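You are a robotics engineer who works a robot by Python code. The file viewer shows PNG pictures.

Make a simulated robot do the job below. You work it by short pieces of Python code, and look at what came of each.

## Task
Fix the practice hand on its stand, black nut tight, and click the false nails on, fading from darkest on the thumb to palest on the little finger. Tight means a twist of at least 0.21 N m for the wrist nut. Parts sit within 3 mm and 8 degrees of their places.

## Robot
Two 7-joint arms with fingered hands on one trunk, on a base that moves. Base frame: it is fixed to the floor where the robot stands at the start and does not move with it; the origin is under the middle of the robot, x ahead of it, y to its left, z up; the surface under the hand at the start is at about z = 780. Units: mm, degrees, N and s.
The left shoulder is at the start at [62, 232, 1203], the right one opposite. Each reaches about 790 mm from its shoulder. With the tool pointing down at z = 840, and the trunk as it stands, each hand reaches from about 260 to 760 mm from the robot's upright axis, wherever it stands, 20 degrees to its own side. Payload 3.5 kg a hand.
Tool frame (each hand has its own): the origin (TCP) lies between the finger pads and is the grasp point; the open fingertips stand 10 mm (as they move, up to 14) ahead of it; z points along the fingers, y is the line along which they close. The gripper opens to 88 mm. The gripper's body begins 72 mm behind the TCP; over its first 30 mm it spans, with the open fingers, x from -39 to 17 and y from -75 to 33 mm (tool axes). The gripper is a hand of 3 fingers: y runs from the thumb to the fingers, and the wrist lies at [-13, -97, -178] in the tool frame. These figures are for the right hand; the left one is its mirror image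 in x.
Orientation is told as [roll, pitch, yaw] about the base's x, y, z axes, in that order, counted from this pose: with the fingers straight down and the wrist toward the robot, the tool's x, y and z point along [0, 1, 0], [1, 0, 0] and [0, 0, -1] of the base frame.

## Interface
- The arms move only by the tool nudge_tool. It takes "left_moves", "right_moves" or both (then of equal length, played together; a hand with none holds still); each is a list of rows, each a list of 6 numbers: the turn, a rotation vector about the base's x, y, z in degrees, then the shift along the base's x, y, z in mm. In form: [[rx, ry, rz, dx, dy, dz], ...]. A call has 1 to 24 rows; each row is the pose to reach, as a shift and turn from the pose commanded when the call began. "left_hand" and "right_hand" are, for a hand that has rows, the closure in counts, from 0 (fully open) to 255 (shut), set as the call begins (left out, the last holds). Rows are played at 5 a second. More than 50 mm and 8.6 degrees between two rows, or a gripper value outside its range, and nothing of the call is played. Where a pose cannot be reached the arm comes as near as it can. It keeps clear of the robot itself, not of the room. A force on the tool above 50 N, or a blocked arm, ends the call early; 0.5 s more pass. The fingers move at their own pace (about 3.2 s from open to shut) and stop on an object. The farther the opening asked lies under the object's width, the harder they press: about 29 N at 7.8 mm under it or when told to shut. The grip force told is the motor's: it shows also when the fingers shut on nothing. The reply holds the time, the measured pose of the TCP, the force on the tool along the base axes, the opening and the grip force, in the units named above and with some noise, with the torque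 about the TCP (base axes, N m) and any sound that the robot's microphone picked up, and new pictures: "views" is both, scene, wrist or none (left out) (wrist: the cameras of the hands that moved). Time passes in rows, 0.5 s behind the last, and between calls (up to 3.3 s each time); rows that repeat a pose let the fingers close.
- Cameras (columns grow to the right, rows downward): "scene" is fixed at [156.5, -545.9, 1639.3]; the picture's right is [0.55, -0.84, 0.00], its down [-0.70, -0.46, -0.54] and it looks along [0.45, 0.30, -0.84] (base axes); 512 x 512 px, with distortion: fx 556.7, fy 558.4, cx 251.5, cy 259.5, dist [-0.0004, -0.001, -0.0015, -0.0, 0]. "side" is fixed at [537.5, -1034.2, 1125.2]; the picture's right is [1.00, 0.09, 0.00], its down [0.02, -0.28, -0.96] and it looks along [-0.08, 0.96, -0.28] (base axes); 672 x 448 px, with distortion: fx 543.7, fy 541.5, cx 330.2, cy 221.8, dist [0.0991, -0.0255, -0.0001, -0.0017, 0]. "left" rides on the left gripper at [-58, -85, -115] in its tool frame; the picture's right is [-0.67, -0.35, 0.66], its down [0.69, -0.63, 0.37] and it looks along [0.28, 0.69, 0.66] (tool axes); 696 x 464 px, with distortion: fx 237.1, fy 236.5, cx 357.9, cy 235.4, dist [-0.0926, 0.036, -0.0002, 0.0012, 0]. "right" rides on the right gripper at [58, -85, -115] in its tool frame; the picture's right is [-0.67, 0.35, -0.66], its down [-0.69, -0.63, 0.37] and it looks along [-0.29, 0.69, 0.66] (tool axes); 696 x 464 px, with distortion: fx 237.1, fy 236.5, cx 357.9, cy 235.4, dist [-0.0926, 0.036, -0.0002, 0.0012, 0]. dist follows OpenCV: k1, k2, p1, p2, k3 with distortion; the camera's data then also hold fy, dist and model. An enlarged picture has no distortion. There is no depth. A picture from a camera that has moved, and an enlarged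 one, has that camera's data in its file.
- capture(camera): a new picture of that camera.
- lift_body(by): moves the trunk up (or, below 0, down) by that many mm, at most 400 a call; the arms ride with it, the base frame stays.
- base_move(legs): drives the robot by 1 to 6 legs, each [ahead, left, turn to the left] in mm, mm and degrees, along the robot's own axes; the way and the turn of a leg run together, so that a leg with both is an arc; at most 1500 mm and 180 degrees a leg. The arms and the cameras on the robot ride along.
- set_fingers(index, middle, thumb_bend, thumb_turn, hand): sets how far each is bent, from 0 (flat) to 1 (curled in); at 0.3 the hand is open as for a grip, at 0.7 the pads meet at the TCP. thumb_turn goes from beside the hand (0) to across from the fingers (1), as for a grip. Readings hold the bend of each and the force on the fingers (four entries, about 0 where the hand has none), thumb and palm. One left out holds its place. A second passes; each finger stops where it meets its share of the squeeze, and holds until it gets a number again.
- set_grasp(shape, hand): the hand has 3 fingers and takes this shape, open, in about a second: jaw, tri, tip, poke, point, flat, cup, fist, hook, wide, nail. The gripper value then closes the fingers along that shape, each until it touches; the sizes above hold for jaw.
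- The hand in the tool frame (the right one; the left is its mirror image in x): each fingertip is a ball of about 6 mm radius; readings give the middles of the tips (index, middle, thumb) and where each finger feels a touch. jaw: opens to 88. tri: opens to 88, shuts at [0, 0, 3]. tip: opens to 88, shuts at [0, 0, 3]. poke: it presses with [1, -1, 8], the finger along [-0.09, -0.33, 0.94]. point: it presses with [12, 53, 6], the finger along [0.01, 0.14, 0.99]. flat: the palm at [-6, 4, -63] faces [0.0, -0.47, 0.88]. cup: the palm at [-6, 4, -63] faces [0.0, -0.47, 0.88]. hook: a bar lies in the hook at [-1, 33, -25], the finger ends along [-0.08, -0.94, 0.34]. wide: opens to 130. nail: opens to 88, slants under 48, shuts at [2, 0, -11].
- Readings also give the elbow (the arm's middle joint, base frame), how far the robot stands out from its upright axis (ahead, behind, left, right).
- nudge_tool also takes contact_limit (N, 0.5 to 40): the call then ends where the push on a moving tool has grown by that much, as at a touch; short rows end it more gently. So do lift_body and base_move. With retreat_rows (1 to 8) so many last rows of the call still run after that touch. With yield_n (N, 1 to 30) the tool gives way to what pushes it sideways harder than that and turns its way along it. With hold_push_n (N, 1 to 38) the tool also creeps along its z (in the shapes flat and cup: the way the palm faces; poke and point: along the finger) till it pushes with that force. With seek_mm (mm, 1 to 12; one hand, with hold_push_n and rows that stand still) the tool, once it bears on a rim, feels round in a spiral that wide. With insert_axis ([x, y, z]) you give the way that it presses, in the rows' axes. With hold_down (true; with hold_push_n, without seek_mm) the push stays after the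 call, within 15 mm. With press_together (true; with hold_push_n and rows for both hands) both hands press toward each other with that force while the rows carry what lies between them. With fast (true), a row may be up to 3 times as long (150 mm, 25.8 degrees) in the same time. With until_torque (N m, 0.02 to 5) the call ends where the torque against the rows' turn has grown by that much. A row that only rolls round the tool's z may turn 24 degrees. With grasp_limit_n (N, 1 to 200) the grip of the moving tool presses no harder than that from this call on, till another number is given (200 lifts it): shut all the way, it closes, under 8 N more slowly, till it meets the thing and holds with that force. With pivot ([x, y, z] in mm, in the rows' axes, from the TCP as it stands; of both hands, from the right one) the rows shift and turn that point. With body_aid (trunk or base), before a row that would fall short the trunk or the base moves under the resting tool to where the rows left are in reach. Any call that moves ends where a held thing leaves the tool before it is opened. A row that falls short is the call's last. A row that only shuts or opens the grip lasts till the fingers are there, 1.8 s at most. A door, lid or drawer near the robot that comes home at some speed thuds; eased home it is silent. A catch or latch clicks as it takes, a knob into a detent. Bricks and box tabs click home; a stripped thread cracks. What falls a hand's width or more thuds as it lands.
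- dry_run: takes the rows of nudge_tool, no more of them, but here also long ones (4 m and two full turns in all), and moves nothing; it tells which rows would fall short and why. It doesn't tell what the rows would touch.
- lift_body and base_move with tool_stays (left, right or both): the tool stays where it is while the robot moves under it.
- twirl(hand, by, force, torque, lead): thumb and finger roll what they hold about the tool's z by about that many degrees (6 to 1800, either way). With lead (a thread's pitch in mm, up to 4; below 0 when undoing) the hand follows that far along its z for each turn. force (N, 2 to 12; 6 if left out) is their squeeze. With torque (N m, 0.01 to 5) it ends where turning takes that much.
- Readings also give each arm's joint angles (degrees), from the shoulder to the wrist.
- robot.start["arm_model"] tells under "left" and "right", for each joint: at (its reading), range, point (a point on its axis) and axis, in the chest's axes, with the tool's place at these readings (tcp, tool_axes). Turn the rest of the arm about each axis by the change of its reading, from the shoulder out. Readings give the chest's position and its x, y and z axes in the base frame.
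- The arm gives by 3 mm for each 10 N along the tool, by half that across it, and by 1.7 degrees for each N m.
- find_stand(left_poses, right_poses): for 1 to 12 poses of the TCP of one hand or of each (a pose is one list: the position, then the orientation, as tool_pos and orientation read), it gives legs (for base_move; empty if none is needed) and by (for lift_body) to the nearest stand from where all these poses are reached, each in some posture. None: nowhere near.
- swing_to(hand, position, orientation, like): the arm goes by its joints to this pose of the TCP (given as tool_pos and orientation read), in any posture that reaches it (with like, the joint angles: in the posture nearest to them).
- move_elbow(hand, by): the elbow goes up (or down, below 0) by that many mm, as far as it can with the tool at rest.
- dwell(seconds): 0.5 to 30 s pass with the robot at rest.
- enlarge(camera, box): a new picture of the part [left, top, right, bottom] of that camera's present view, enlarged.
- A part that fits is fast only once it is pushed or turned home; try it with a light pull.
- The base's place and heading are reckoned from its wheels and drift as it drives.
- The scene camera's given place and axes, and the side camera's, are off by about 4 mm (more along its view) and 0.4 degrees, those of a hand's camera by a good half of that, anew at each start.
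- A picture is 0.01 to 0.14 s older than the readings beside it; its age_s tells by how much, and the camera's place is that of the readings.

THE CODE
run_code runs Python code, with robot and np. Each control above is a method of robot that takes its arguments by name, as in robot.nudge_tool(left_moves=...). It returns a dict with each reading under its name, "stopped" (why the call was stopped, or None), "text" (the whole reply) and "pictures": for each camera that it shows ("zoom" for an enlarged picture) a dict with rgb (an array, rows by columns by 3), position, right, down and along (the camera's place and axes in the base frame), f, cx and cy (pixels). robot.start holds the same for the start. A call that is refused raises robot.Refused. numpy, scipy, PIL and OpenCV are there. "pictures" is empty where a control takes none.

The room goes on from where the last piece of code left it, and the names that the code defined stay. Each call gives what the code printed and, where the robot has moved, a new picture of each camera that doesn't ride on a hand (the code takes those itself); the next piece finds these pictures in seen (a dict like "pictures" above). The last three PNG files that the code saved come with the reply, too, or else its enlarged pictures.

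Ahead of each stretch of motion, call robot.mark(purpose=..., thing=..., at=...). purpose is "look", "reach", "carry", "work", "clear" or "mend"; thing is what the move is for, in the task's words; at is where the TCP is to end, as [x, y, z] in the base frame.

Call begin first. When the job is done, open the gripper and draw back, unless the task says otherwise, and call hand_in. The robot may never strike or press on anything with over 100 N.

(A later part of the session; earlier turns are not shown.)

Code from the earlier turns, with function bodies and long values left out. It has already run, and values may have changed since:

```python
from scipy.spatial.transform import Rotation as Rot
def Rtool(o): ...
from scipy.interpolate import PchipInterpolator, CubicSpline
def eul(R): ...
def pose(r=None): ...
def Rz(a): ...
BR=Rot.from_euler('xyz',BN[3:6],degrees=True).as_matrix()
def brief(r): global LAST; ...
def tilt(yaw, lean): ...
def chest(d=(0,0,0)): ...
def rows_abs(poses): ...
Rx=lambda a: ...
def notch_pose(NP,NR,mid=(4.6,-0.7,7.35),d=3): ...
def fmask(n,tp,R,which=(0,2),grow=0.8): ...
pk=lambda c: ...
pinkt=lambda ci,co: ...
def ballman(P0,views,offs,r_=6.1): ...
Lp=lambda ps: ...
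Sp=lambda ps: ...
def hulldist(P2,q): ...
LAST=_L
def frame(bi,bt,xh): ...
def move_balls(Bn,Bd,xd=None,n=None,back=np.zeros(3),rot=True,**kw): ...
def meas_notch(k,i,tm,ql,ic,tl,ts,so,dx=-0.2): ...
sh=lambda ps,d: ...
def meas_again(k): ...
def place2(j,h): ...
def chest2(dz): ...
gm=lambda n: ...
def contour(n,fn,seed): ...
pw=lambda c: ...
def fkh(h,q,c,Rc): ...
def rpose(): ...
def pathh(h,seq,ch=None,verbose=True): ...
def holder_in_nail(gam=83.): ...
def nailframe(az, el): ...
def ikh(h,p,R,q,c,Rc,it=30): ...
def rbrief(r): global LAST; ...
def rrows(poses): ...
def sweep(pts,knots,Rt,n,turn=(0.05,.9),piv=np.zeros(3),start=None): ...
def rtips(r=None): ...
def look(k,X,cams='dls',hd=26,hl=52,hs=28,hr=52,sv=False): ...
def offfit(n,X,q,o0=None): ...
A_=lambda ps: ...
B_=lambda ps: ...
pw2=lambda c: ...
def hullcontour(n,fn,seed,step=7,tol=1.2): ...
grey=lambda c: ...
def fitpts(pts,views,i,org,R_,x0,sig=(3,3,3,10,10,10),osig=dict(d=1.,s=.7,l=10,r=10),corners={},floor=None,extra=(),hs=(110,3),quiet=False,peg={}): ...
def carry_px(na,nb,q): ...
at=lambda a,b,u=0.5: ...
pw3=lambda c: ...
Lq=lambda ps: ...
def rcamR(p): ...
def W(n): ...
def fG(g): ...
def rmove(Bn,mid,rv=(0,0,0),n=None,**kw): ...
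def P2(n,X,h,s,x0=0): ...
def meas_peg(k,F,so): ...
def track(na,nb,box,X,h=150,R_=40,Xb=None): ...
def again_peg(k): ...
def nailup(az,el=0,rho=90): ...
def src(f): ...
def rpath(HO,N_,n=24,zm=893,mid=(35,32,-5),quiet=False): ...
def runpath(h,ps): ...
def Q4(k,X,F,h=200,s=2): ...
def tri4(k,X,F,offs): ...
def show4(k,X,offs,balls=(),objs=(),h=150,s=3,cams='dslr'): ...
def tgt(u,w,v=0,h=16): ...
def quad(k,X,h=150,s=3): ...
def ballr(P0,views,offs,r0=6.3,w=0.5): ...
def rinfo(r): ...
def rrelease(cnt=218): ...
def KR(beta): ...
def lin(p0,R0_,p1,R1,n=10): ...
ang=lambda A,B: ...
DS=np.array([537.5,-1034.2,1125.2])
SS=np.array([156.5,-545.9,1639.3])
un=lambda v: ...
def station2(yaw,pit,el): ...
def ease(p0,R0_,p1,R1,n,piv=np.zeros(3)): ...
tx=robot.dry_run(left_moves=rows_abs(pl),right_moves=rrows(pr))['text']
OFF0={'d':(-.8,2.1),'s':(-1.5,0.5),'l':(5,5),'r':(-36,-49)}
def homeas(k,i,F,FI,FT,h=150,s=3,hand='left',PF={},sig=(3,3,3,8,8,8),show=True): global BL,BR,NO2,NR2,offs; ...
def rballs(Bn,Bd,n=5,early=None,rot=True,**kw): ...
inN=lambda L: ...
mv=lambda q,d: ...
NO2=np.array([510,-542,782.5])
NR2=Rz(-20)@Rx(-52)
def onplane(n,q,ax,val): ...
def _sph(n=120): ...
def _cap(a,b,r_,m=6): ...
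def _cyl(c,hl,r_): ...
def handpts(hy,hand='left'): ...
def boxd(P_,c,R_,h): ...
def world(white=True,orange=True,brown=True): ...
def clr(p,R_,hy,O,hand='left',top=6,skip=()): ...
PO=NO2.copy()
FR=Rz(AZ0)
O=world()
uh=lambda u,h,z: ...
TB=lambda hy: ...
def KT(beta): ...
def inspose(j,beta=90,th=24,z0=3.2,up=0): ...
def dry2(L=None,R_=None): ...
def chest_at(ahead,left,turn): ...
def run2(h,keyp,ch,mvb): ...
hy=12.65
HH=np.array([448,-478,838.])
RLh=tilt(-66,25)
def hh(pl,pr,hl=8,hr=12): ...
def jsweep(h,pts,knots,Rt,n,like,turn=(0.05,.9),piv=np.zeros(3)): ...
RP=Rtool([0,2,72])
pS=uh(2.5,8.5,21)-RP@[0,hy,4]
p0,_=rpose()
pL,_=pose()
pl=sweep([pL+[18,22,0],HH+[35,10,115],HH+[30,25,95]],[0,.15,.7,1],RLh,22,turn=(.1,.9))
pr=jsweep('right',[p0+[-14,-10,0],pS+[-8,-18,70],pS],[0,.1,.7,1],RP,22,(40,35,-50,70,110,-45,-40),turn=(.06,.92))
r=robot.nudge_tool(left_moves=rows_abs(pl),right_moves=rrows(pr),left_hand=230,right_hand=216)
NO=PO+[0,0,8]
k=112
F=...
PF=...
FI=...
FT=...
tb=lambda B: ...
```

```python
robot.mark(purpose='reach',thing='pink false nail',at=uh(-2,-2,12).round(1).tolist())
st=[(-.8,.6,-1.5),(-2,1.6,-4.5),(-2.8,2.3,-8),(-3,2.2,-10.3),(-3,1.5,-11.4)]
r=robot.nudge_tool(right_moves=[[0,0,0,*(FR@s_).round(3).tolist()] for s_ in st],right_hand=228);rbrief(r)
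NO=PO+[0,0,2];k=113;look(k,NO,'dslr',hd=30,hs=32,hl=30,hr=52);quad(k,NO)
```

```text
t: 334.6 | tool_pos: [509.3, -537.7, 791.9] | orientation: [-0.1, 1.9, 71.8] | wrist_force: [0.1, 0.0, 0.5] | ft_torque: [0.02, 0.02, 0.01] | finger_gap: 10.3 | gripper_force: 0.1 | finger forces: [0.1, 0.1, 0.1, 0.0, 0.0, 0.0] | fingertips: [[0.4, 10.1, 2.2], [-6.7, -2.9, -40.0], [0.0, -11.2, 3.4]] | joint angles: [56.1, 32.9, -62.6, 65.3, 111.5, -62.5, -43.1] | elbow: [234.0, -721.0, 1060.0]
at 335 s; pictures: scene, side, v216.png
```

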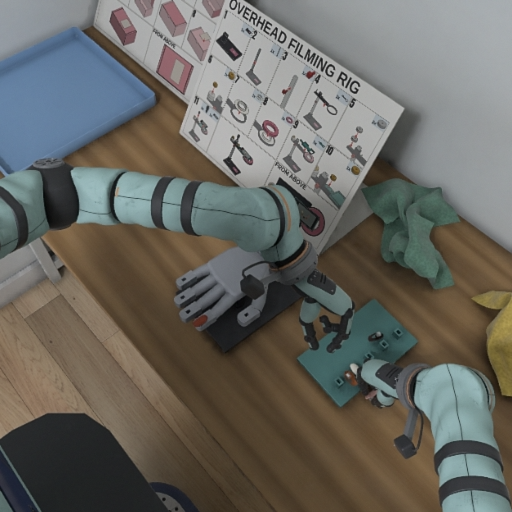

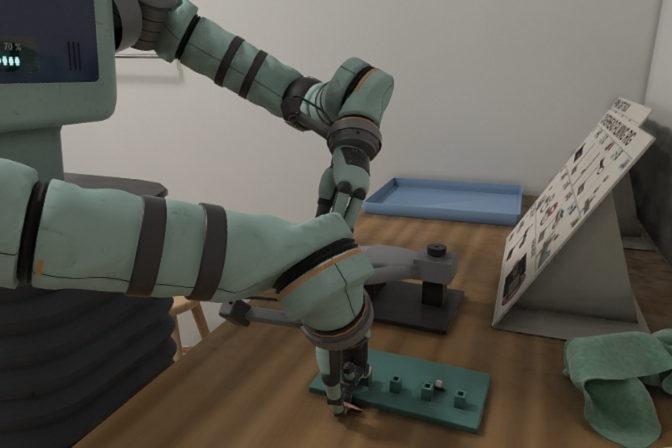

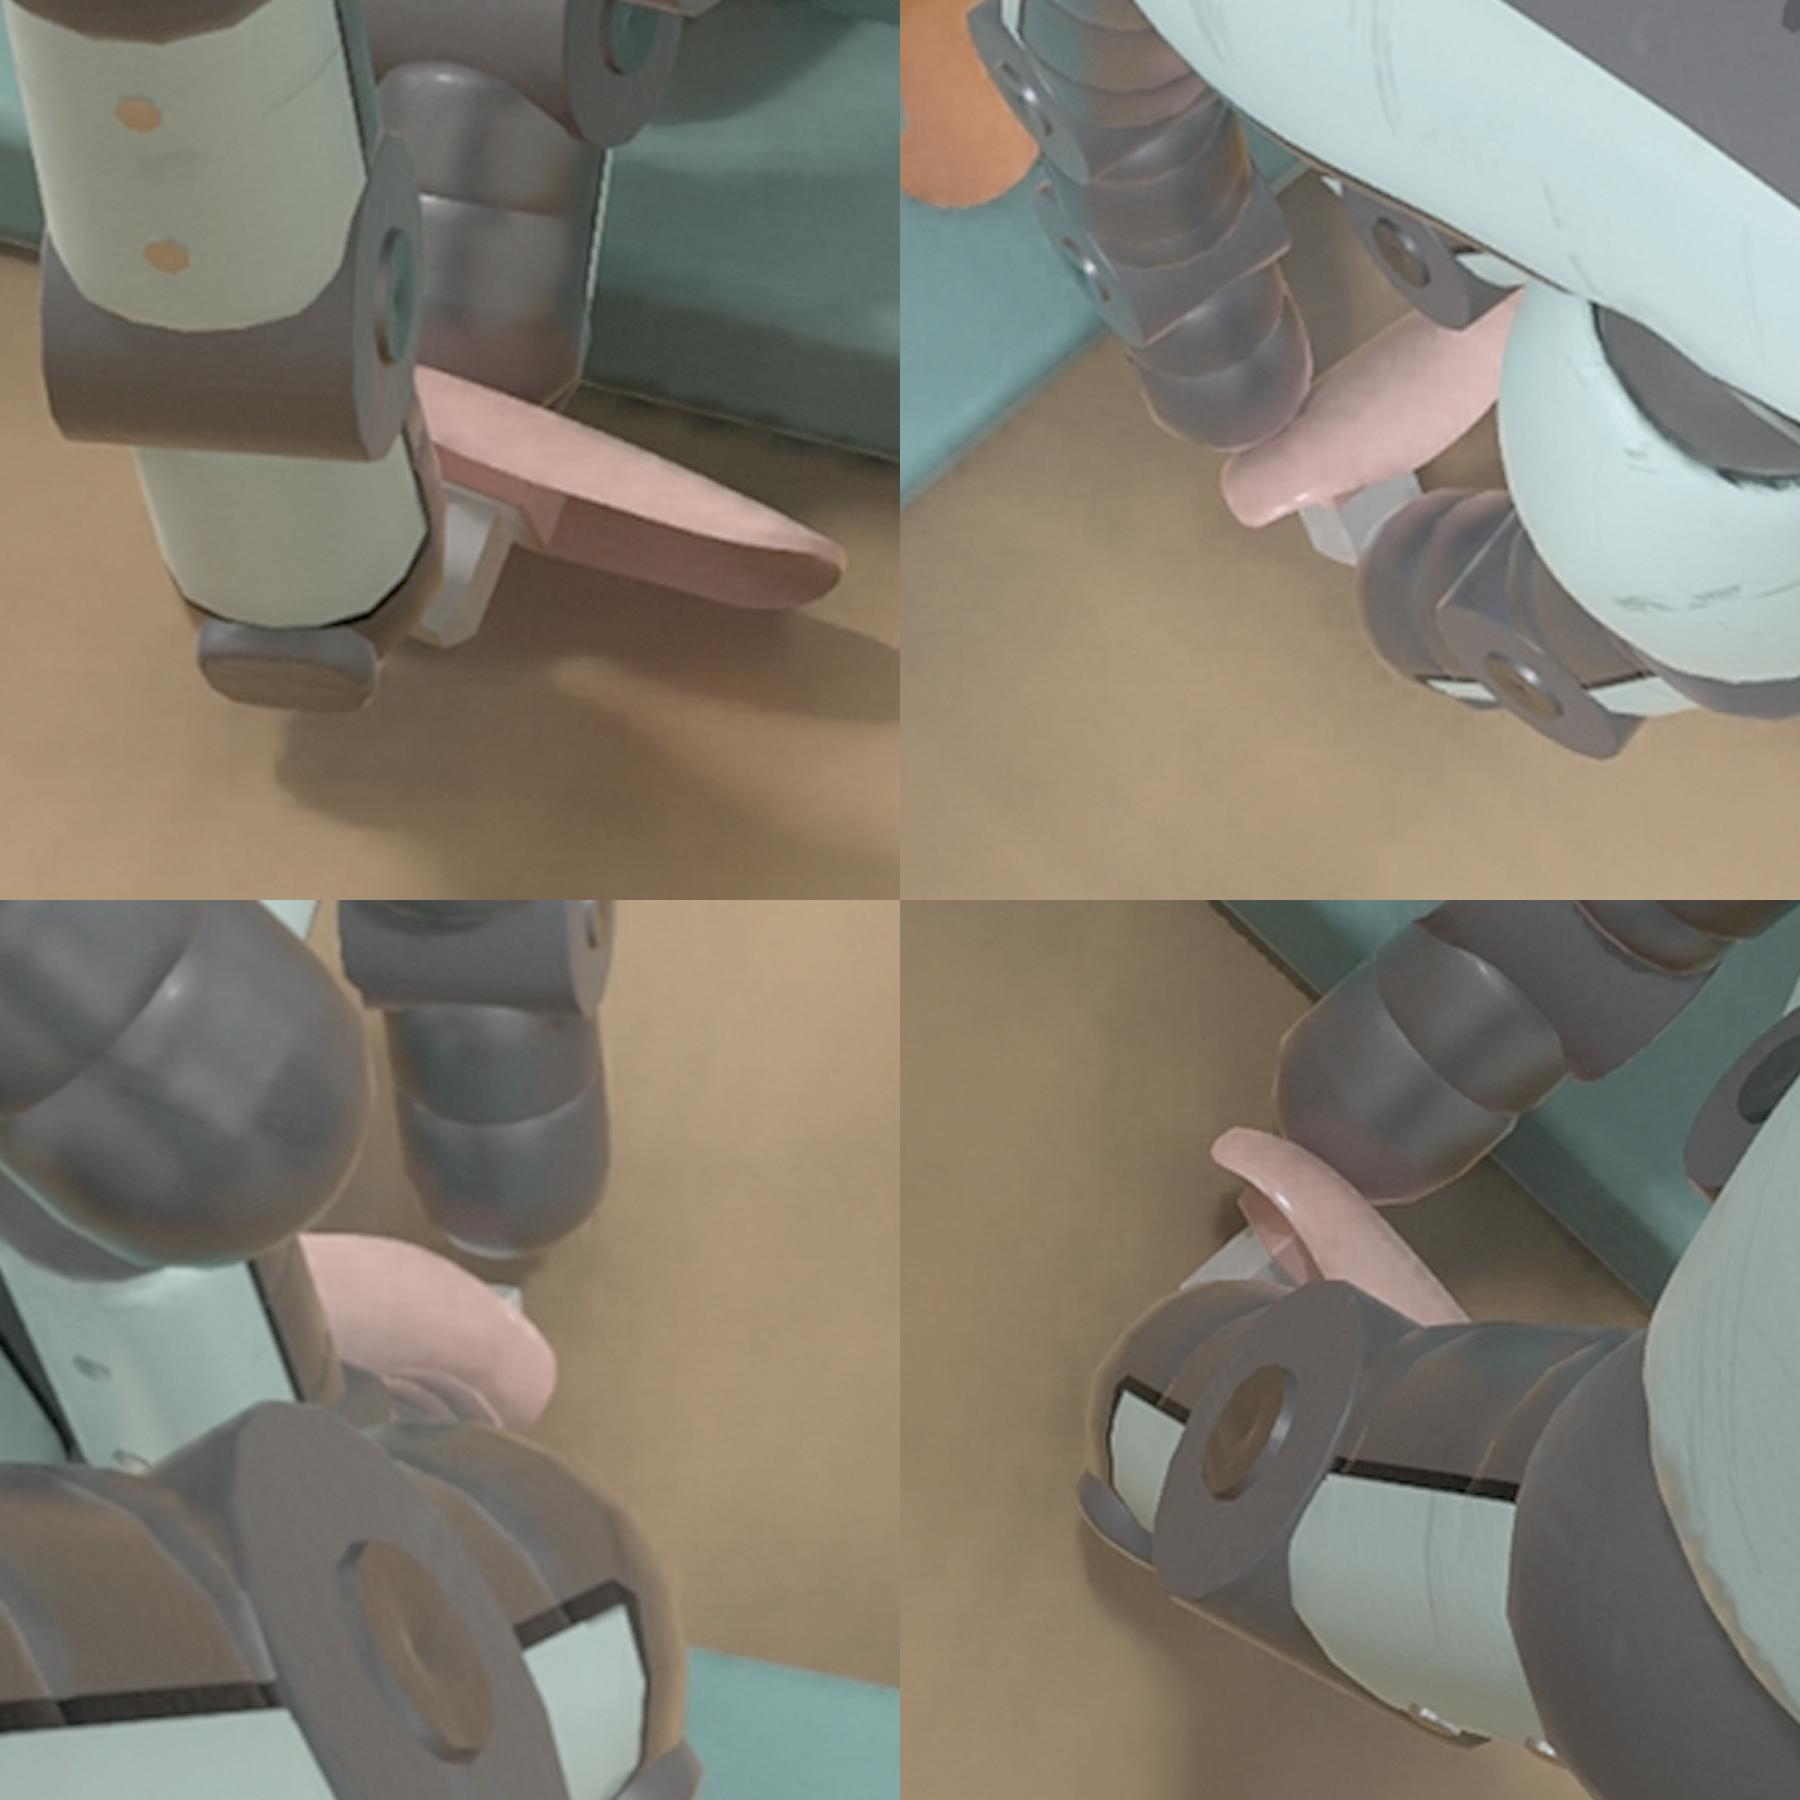

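```python
F=dict(d=[(430,367),(520,398),(640,447),(750,497),(825,535),(846,560),(832,592),(785,609),(710,603),(620,575)],
s=[(1255,528),(1232,513),(1222,485),(1232,458),(1320,375),(1400,320),(1490,408),(1440,450)],
r=[(1235,1127),(1211,1150),(1275,1135),(1370,1205),(1420,1260),(1460,1310)],
l=[(320,1233),(390,1235),(440,1252),(490,1287),(535,1330),(556,1365),(548,1405),(528,1425)])
PF=dict(d=[(443,648),(476,635),(505,560)],s=[(1315,548),(1345,563)],r=[(1180,1285),(1225,1247)])
FI=dict(d=[(575,380),(555,400)],s=[(1142,395),(1165,430),(1220,452),(1275,437),(1308,395),(1310,350)],r=[(1282,1045),(1275,1100),(1400,1203),(1440,1190),(1480,1160)])
FT=dict(d=[(192,620),(410,630),(440,580)],s=[(1420,490),(1380,520),(1357,575),(1365,625),(1400,670)],r=[(1100,1375),(1135,1325),(1180,1290),(1230,1280)],l=[(410,1195),(445,1240),(560,1240),(600,1195)])
OFF0.update(r=(-6,-22))
homeas(k,3,F,FI,FT,150,3,'right',PF,sig=(1,1,1,2,2,2));print(tb(BR))
```

```text
nail [-0.02  0.1   0.09  0.86  0.3   1.17] peg tip [-0.06  0.19 -5.9 ] cost 22.4 {'d113_n': [-1.6, 1.7], 's113_n': [-0.9, 2.1], 'r113_n': [-10.4, -26.6], 'l113_n': [-7.2, -8.2]}
(np.float64(5.92), np.float64(0.31)) (np.float64(6.45), np.float64(0.35)) 
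balls in nail [[ -2.9    3.1    9.67]
 [ -2.75 -10.99  -5.6 ]] 
read [[ -2.72   0.29  11.27]
 [ -2.16 -13.03  -5.39]]
balls in tool [[  0.9   10.77   5.32]
 [  0.76 -10.     5.  ]]
nail in left tool [ 60.84  88.58 143.53] [ -1.76 -43.06 127.83]
nail in right tool [-1.54  1.49  9.73] [35.97 26.24 68.5 ]
[[ -2.43   9.42   8.49]
 [ -2.33 -11.32   9.5 ]]
at 335 s; pictures: v217.png
```

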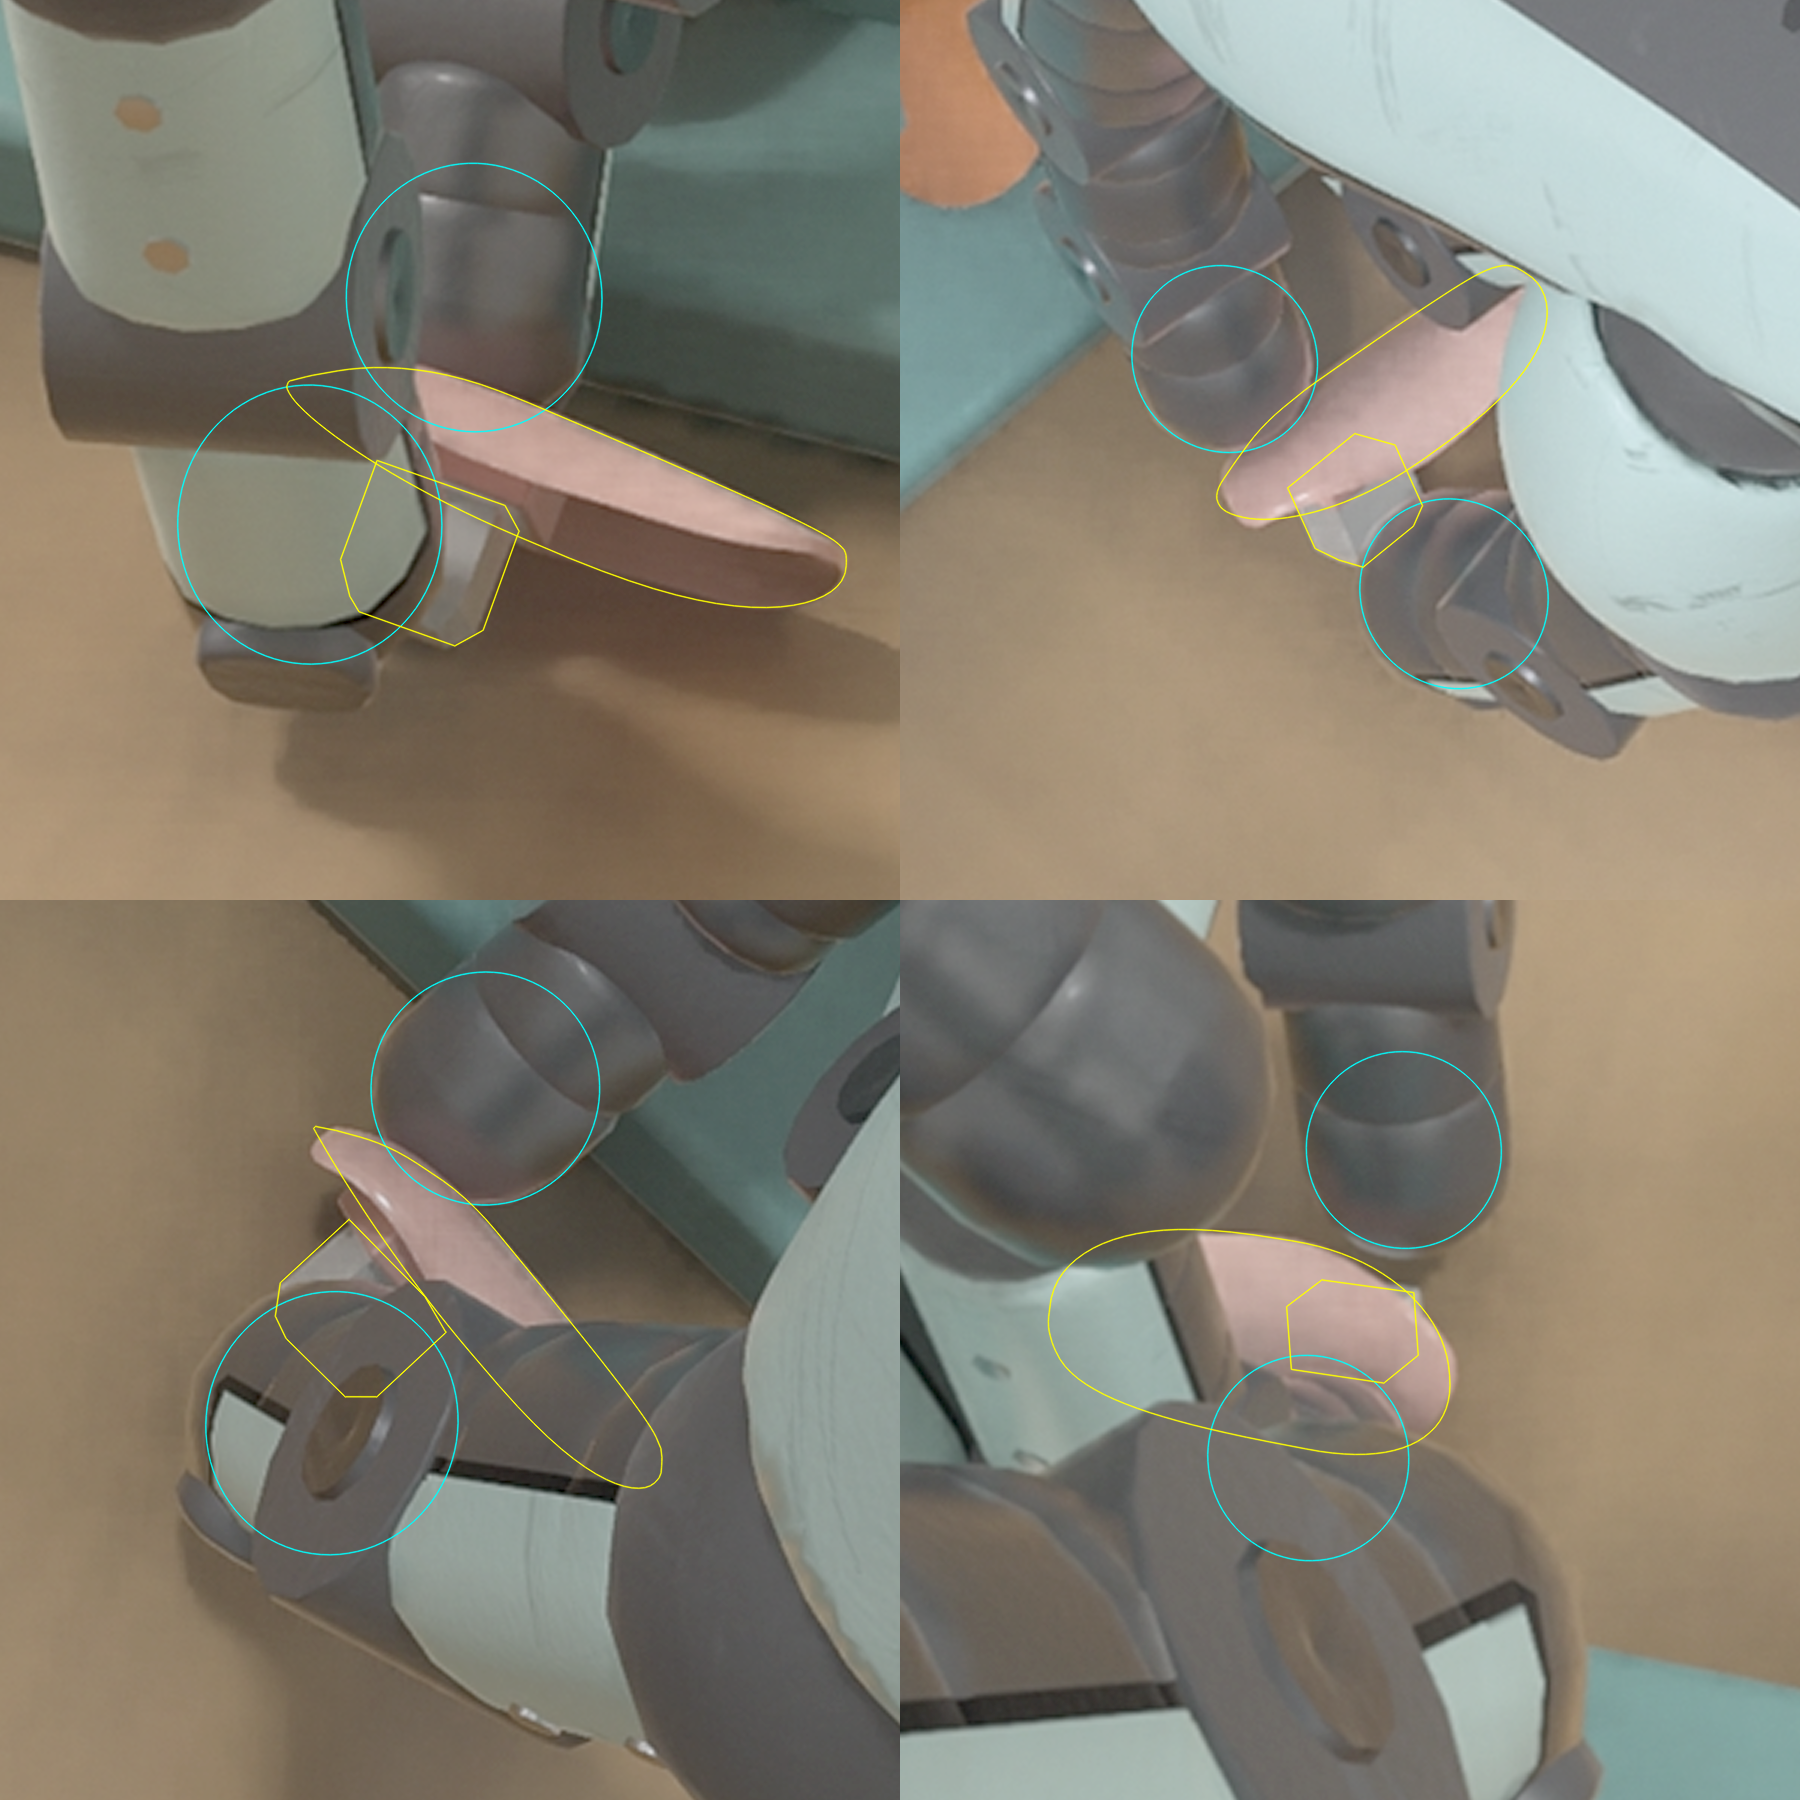

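```python
d_=FR@[0.7,0,-1.0]
r=robot.nudge_tool(right_moves=[[0,0,0,*d_.round(3).tolist()]]*3,right_hand=255,grasp_limit_n=3);rbrief(r)
f=r['right_finger forces']
if min(f[0],f[4])>1.2:
    robot.mark(purpose='carry',thing='pink false nail',at=HH.tolist())
    r=robot.nudge_tool(right_moves=[[0,0,0,0,0,z] for z in(1.5,5,8)]);rbrief(r)
NO=PO+[0,0,8];k=114;look(k,NO,'dslr',hd=30,hs=32,hl=30,hr=52);quad(k,NO)
```

```text
t: 335.7 | tool_pos: [510.3, -537.9, 791.7] | orientation: [-0.1, 1.9, 71.8] | wrist_force: [0.1, -0.1, 1.0] | mean force: [-0.25, -0.07, 0.39] | ft_torque: [-0.02, -0.04, 0.03] | finger_gap: 1.7 | gripper_force: 2.8 | finger forces: [2.4, 0.0, 0.1, 0.0, 2.8, 0.0] | fingertips: [[1.1, 7.5, 4.3], [-6.7, -2.8, -43.5], [-0.6, -8.0, 1.8]] | touch: [[1.4, 2.6, 4.8], -, [0.0, -3.6, 3.9]] | joint angles: [56.2, 32.7, -62.5, 64.8, 111.7, -62.6, -43.5] | elbow: [231.9, -719.9, 1060.5]
t: 336.6 | tool_pos: [510.0, -538.2, 799.8] | orientation: [-0.1, 1.9, 71.9] | wrist_force: [0.2, -0.1, 0.5] | ft_torque: [0.0, 0.0, -0.02] | finger_gap: 1.3 | gripper_force: 3.1 | finger forces: [2.3, 0.1, 0.0, 0.1, 2.5, 0.0] | fingertips: [[1.3, 7.4, 3.8], [-7.2, -2.2, -43.9], [-0.6, -8.0, 1.8]] | touch: [[1.2, 2.2, 4.9], -, [0.0, -3.4, 4.6]] | joint angles: [56.5, 33.6, -62.5, 66.5, 111.6, -62.9, -42.0] | elbow: [232.7, -725.5, 1064.0]
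at 337 s; pictures: scene, side, v218.png
```

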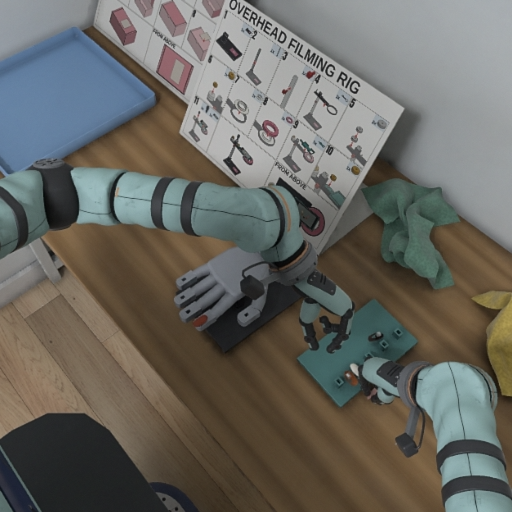

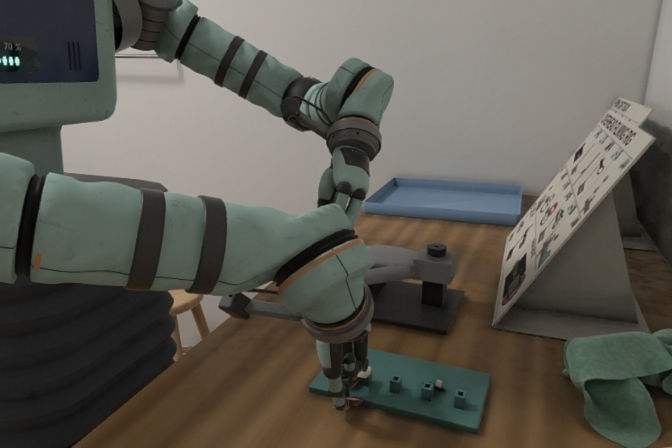

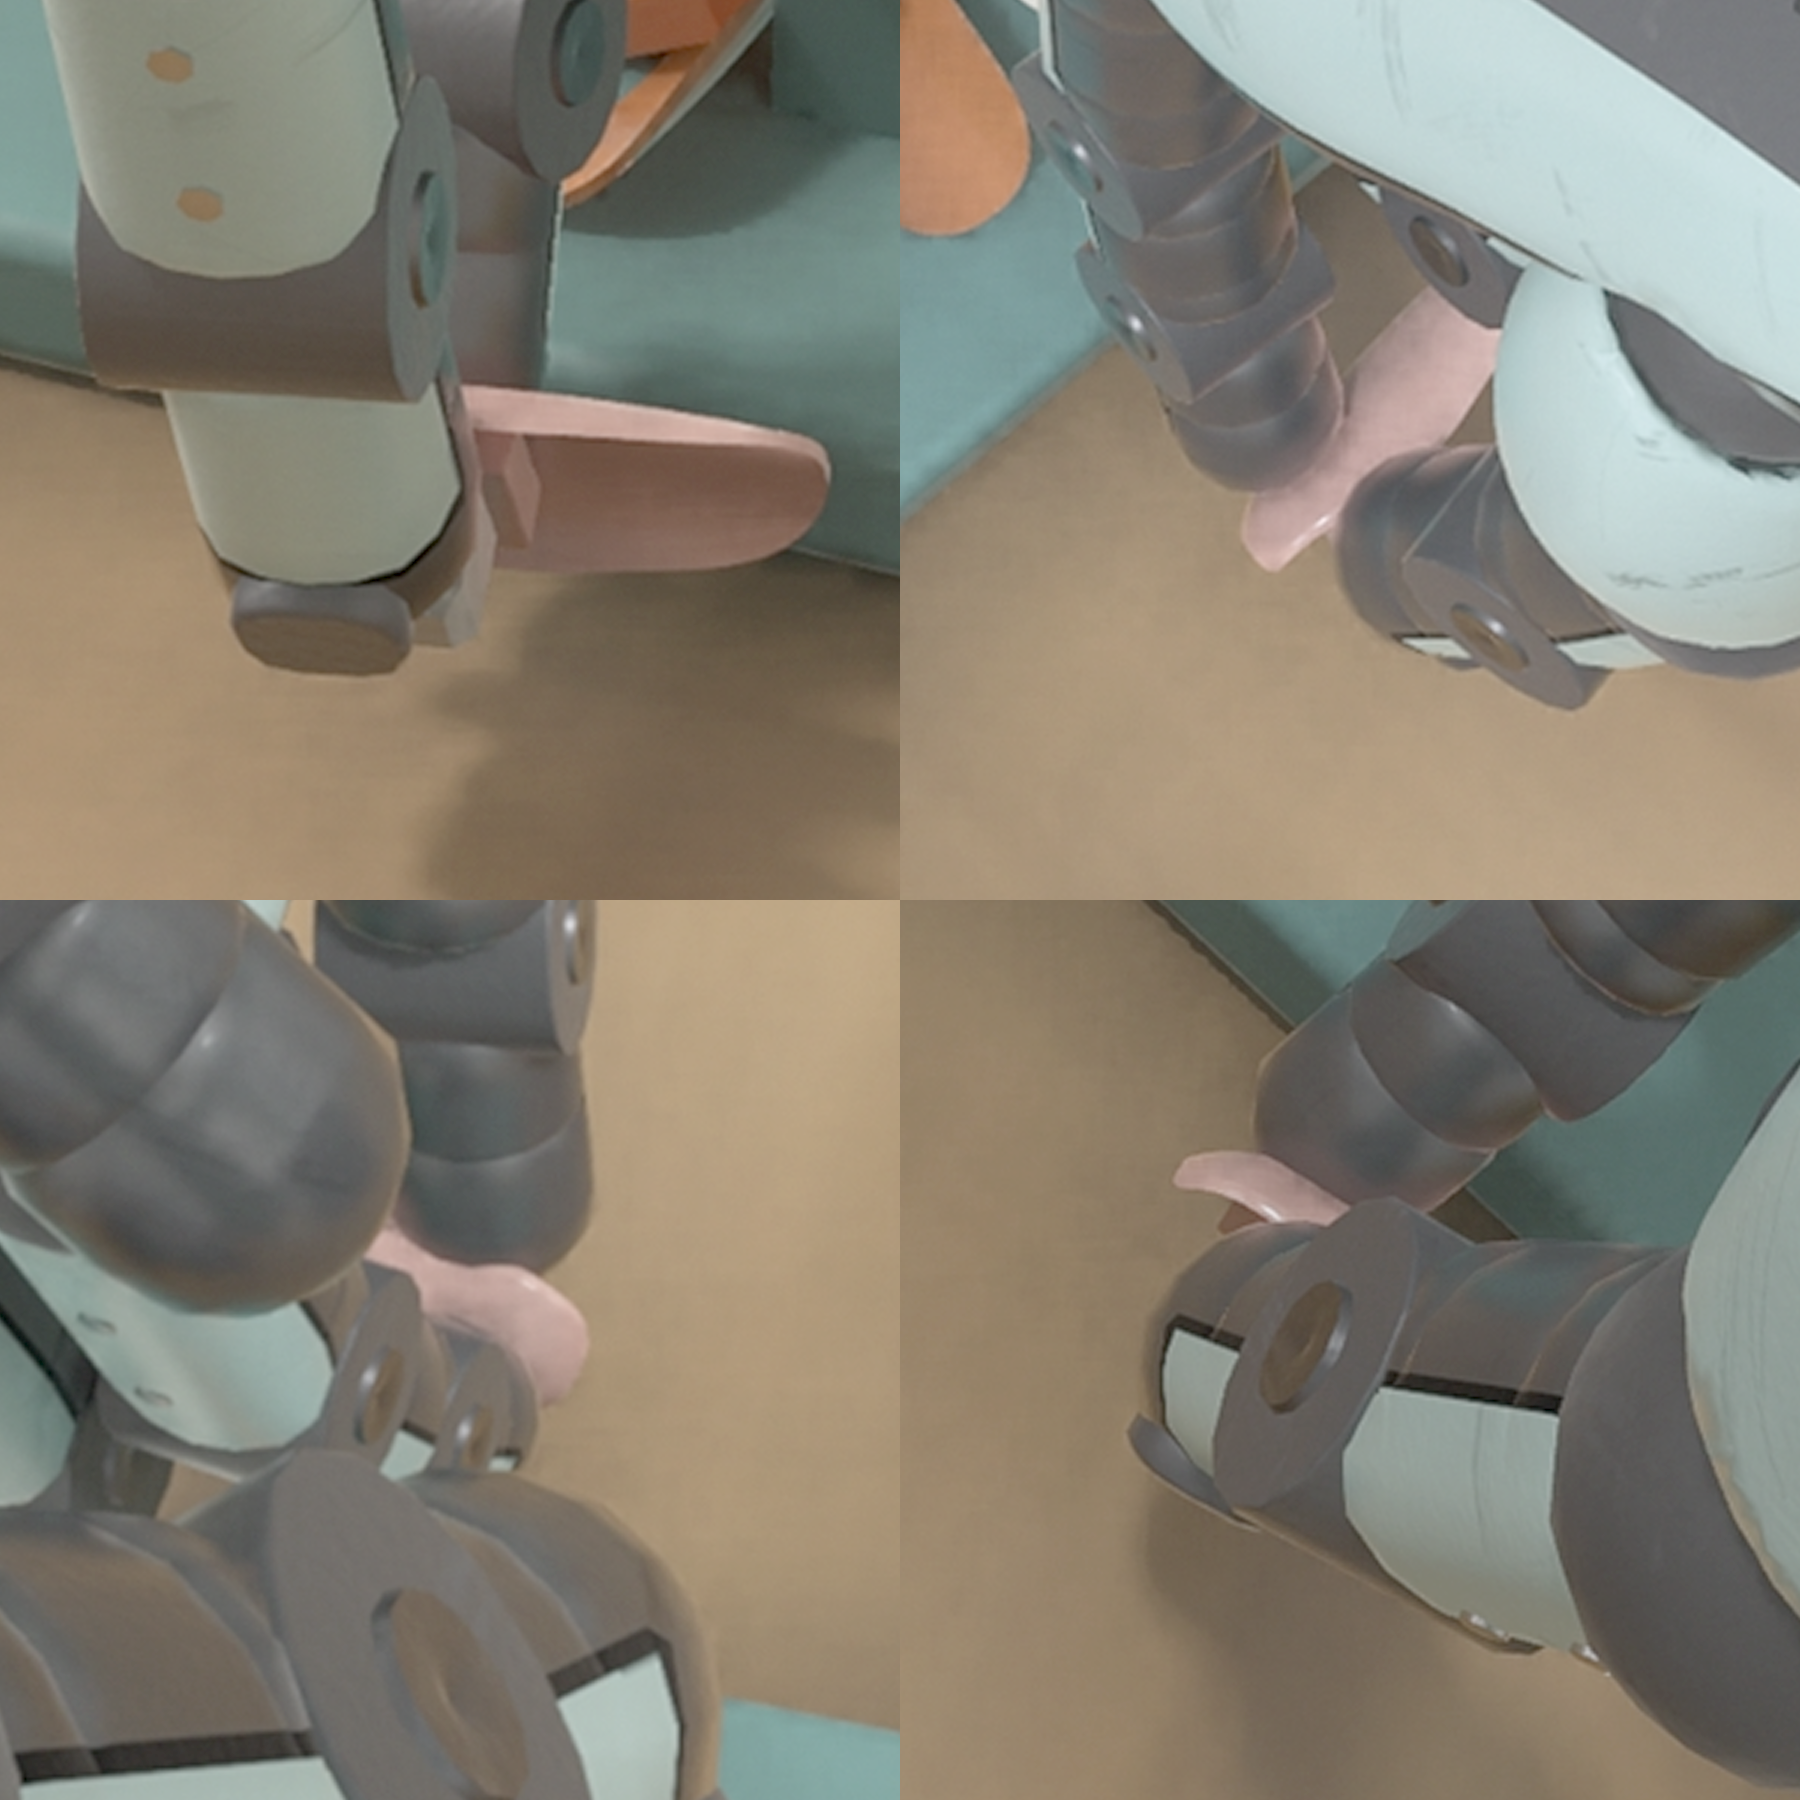

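```python
F=dict(d=[(480,386),(580,395),(680,411),(770,428),(812,441),(830,475),(822,515),(785,550),(730,567),(640,572),(520,570)],
s=[(1275,571),(1252,558),(1240,530),(1247,500),(1350,370),(1390,325),(1425,290),(1485,365),(1455,420)],
r=[(1172,1175),(1185,1158),(1230,1150),(1280,1162),(1330,1190),(1180,1188)],
l=[(520,1266),(560,1290),(585,1325),(586,1360),(570,1395)])
PF=dict(d=[(415,645),(450,647),(477,638),(490,590)])
FI=dict(d=[(548,350)],s=[(1178,440),(1200,473),(1240,491),(1335,435),(1340,385)],r=[(1262,1065),(1253,1115),(1440,1205),(1470,1185)])
FT=dict(d=[(225,580),(425,610),(460,570)],s=[(1395,455),(1355,485),(1335,530),(1342,580),(1375,628)],r=[(1158,1315),(1190,1268),(1235,1234),(1290,1221)],l=[(405,1215),(575,1245),(592,1205)])
NO2=NO2+[0,-1,8.5];NR2=Rz(17)@NR2@Rx(-6)
homeas(k,3,F,FI,FT,150,3,'right',PF,sig=(3,3,3,10,10,10))
p,R=rpose();RNH=R.T@NR2;NTH=(NO2-p)@R;print(RNH,NTH)
for yaw,lean,beta in[(72,62,85),(60,62,85),(60,55,85)]:
    RR=tilt(yaw,lean);N_=RR@RNH;RL=N_@KT(beta);pR=HH-RR@NTH;pL=HH+N_@[15,0,2.7]-RL@[0,0,5.1]
    print(yaw,lean,eul(RL),'side',un(DS-HH)@N_,'scene',un(SS-HH)@N_,hh([(pL,RL)],[(pR,RR)],9.5,7.5),clr(pR,RR,7.5,O,'right',2));print(runpath('left',lin(*pose(),pL,RL)),'\n',runpath('right',lin(p,R,pR,RR)),dry2([(pL,RL)],[(pR,RR)]))
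```

```text
nail [ -0.66   1.75  -1.57  -5.71   0.05 -15.47] peg tip [-0.82  1.18 -7.54] cost 22.7 {'d114_n': [-1.8, 1.8], 's114_n': [-0.8, 2.0], 'r114_n': [-12.2, -31.8], 'l114_n': [-6.6, -9.5]}
(np.float64(6.05), np.float64(0.6)) (np.float64(6.46), np.float64(0.94)) 
balls in nail [[-1.11 -1.72 10.08]
 [-1.64 -8.4  -3.57]] 
read [[  0.36  -2.95  10.11]
 [  0.43 -12.48  -2.3 ]]
balls in tool [[ 2.69  7.82  5.06]
 [ 1.05 -7.27  6.19]]
nail in left tool [ 57.2   89.54 137.93] [ 10.59 -62.07 118.95]
nail in right tool [-0.26  0.28 11.42] [32.18  9.16 59.24]
[[-0.98 -0.04  0.18]
 [ 0.13  0.51  0.85]
 [-0.12  0.86 -0.5 ]] [-0.26  0.28 11.42]
72 62 [-16.39   4.79 -75.43] side [ 0.46 -0.27 -0.85] scene [ 0.74 -0.67  0.09] [3] [(47.8, 'cam', 'table'), (56.1, 'tnail', 'table')]
err 0 minmg 48 endmg 48 zw 1032 q [ 55.  25. -57.  83.  89. -69.  21.] elb [ 401. -108. 1042.] wr [ 494. -380. 1032.] 
 err 0 minmg 30 endmg 30 zw 937 q [ 14.  31. -49. 114.   2. -37. -25.] elb [  44. -707.  942.] wr [ 265. -524.  937.] every row is in reach
60 62 [-16.39   4.79 -87.43] side [ 0.53 -0.1  -0.84] scene [ 0.75 -0.66  0.01] [3] [(47.8, 'cam', 'table'), (56.1, 'tnail', 'table')]
err 0 minmg 45 endmg 45 zw 1032 q [ 57.  22. -56.  76.  99. -74.   6.] elb [ 403. -126. 1047.] wr [ 513. -391. 1032.] 
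 err 0 minmg 31 endmg 31 zw 937 q [ 16.  28. -55. 113. -13. -53.  -1.] elb [  59. -691.  936.] wr [ 259. -485.  937.] every row is in reach
60 55 [-22.35   8.53 -88.12] side [ 0.57 -0.17 -0.81] scene [ 0.67 -0.74  0.07] [3] [(56.2, 'tnail', 'table'), (57.2, 't0', 'table')]
err 0 minmg 41 endmg 41 zw 1028 q [ 60.  18. -56.  68. 107. -80.   5.] elb [ 405. -148. 1054.] wr [ 534. -403. 1028.] 
 err 0 minmg 29 endmg 29 zw 956 q [ 20.  30. -55. 115.  -0. -57.   1.] elb [  78. -704.  946.] wr [ 271. -492.  956.] every row is in reach
at 337 s; pictures: scene, side, v219.png
```

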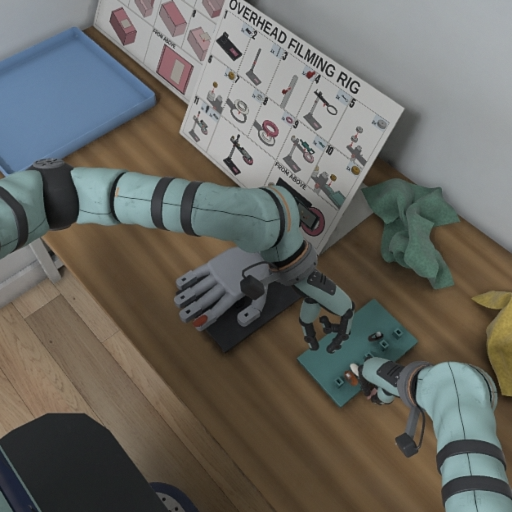

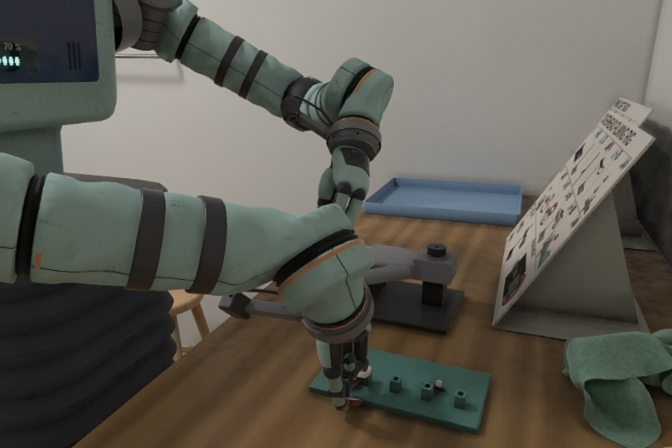

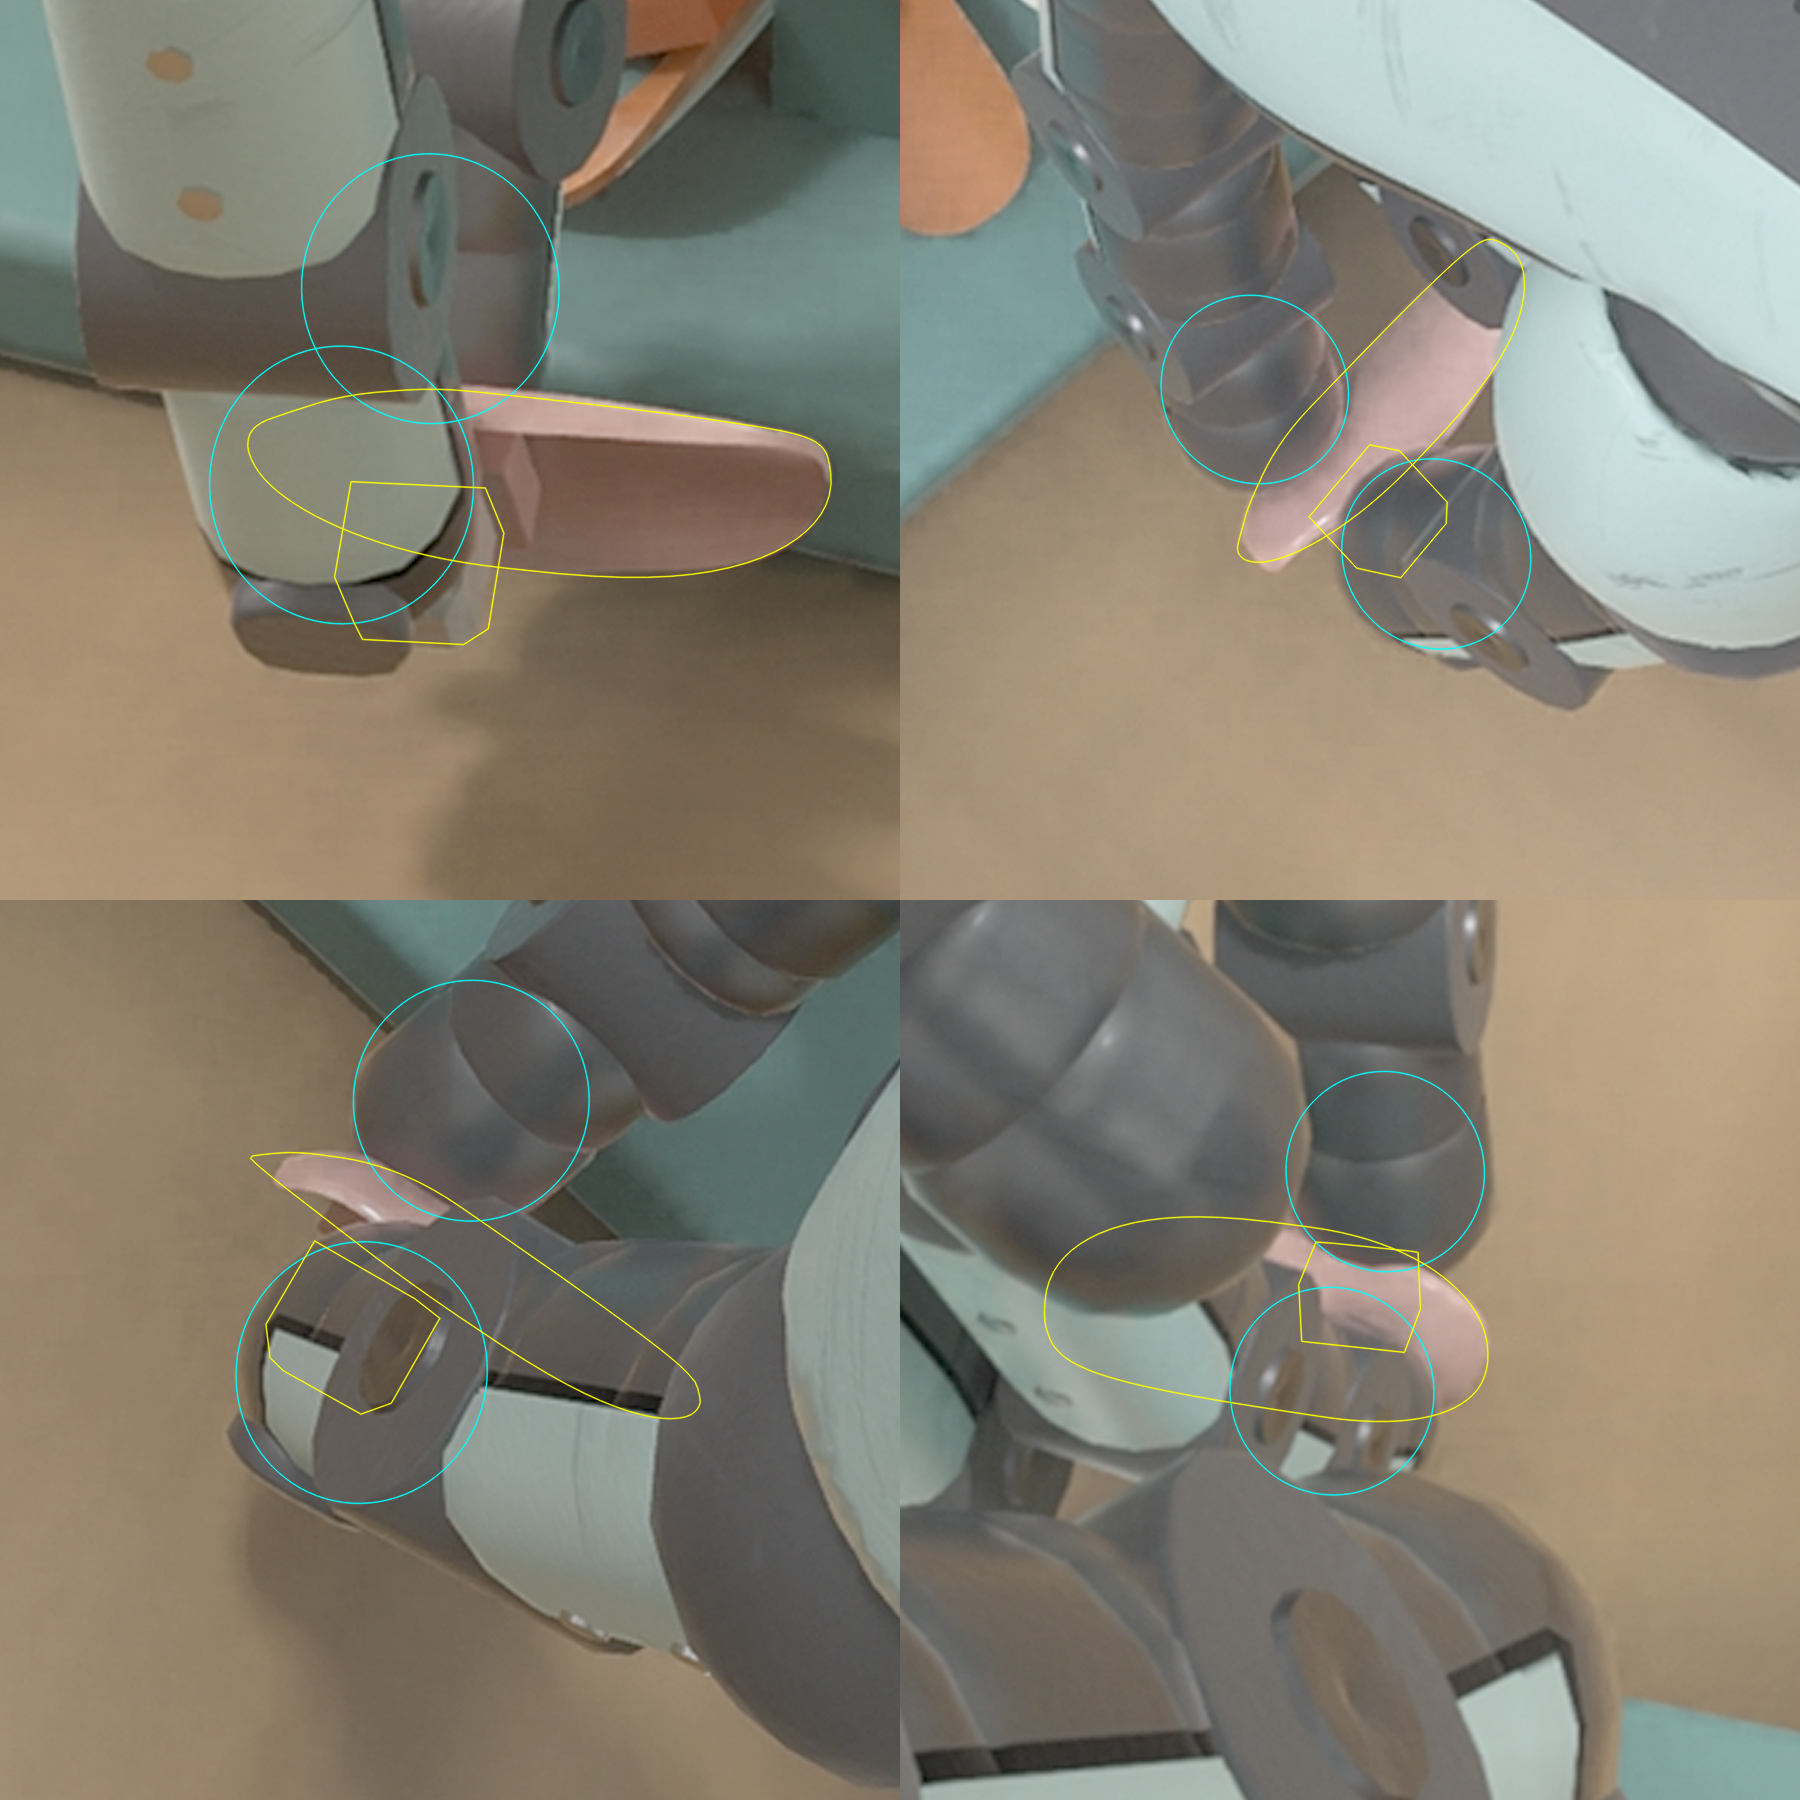

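```python
HH=np.array([452,-490,822.]);RR=tilt(66,60);N_=RR@RNH;RL=N_@KT(74);pR=HH-RR@NTH;pL=HH+N_@[15,0,2.7]-RL@[0,0,5.1+20]
p0,_=rpose();pr=sweep([p0+[-6,2,14],pR],[0,.2,1],RR,14,turn=(.03,.97));pl=sweep([pL+[8,12,45],pL],[0,.55,1],RL,14,turn=(0,.9))
print(hh(pl,pr,10,7.5),[clr(a,b,7.5,O,'right',1) for a,b in pr[::3]]);tx=dry2(pl,pr);print(tx);assert tx.startswith('every')
robot.mark(purpose='carry',thing='pink false nail',at=pR.round(1).tolist())
r=robot.nudge_tool(left_moves=rows_abs(pl),right_moves=rrows(pr));brief(r);rbrief(r)
p,R=rpose();NO2=p+R@NTH;NR2=R@RNH;NO=inN([12,0,3]);k=115;look(k,NO,'dslr',hd=30,hs=32,hl=52,hr=52);quad(k,NO)
```

```text
[0, 1, 1, 0, 1, 1, 1, 1, 1, 1, 2, 8, 12, 17] [[(103.9, 'inail', 'post0')], [(20.1, 't0', 'orange')], [(18.7, 'ij', 'white')], [(18.9, 'inail', 'orange')], [(35.3, 'cam', 'table')]]
left hand would fall short: row 2 (row 2: the arm would meet the other arm; short by 3.0 mm and 1.0 degrees; another posture of the arm reaches the last pose; with body_aid the robot looks for a place from which the rows are in reach)
right hand would fall short: row 1, 2 (row 1: the arm would meet the other arm; short by 45.0 mm and 45.0 degrees; another posture of the arm reaches the last pose; with body_aid the robot looks for a place from which the rows are in reach)
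Traceback (most recent call last):
  File "code219", line 3, in <module>
    print(hh(pl,pr,10,7.5),[clr(a,b,7.5,O,'right',1) for a,b in pr[::3]]);tx=dry2(pl,pr);print(tx);assert tx.startswith('every')
                                                                                                          ~~~~~~~~~~~~~^^^^^^^^^
AssertionError
at 337 s; pictures: scene, side
```

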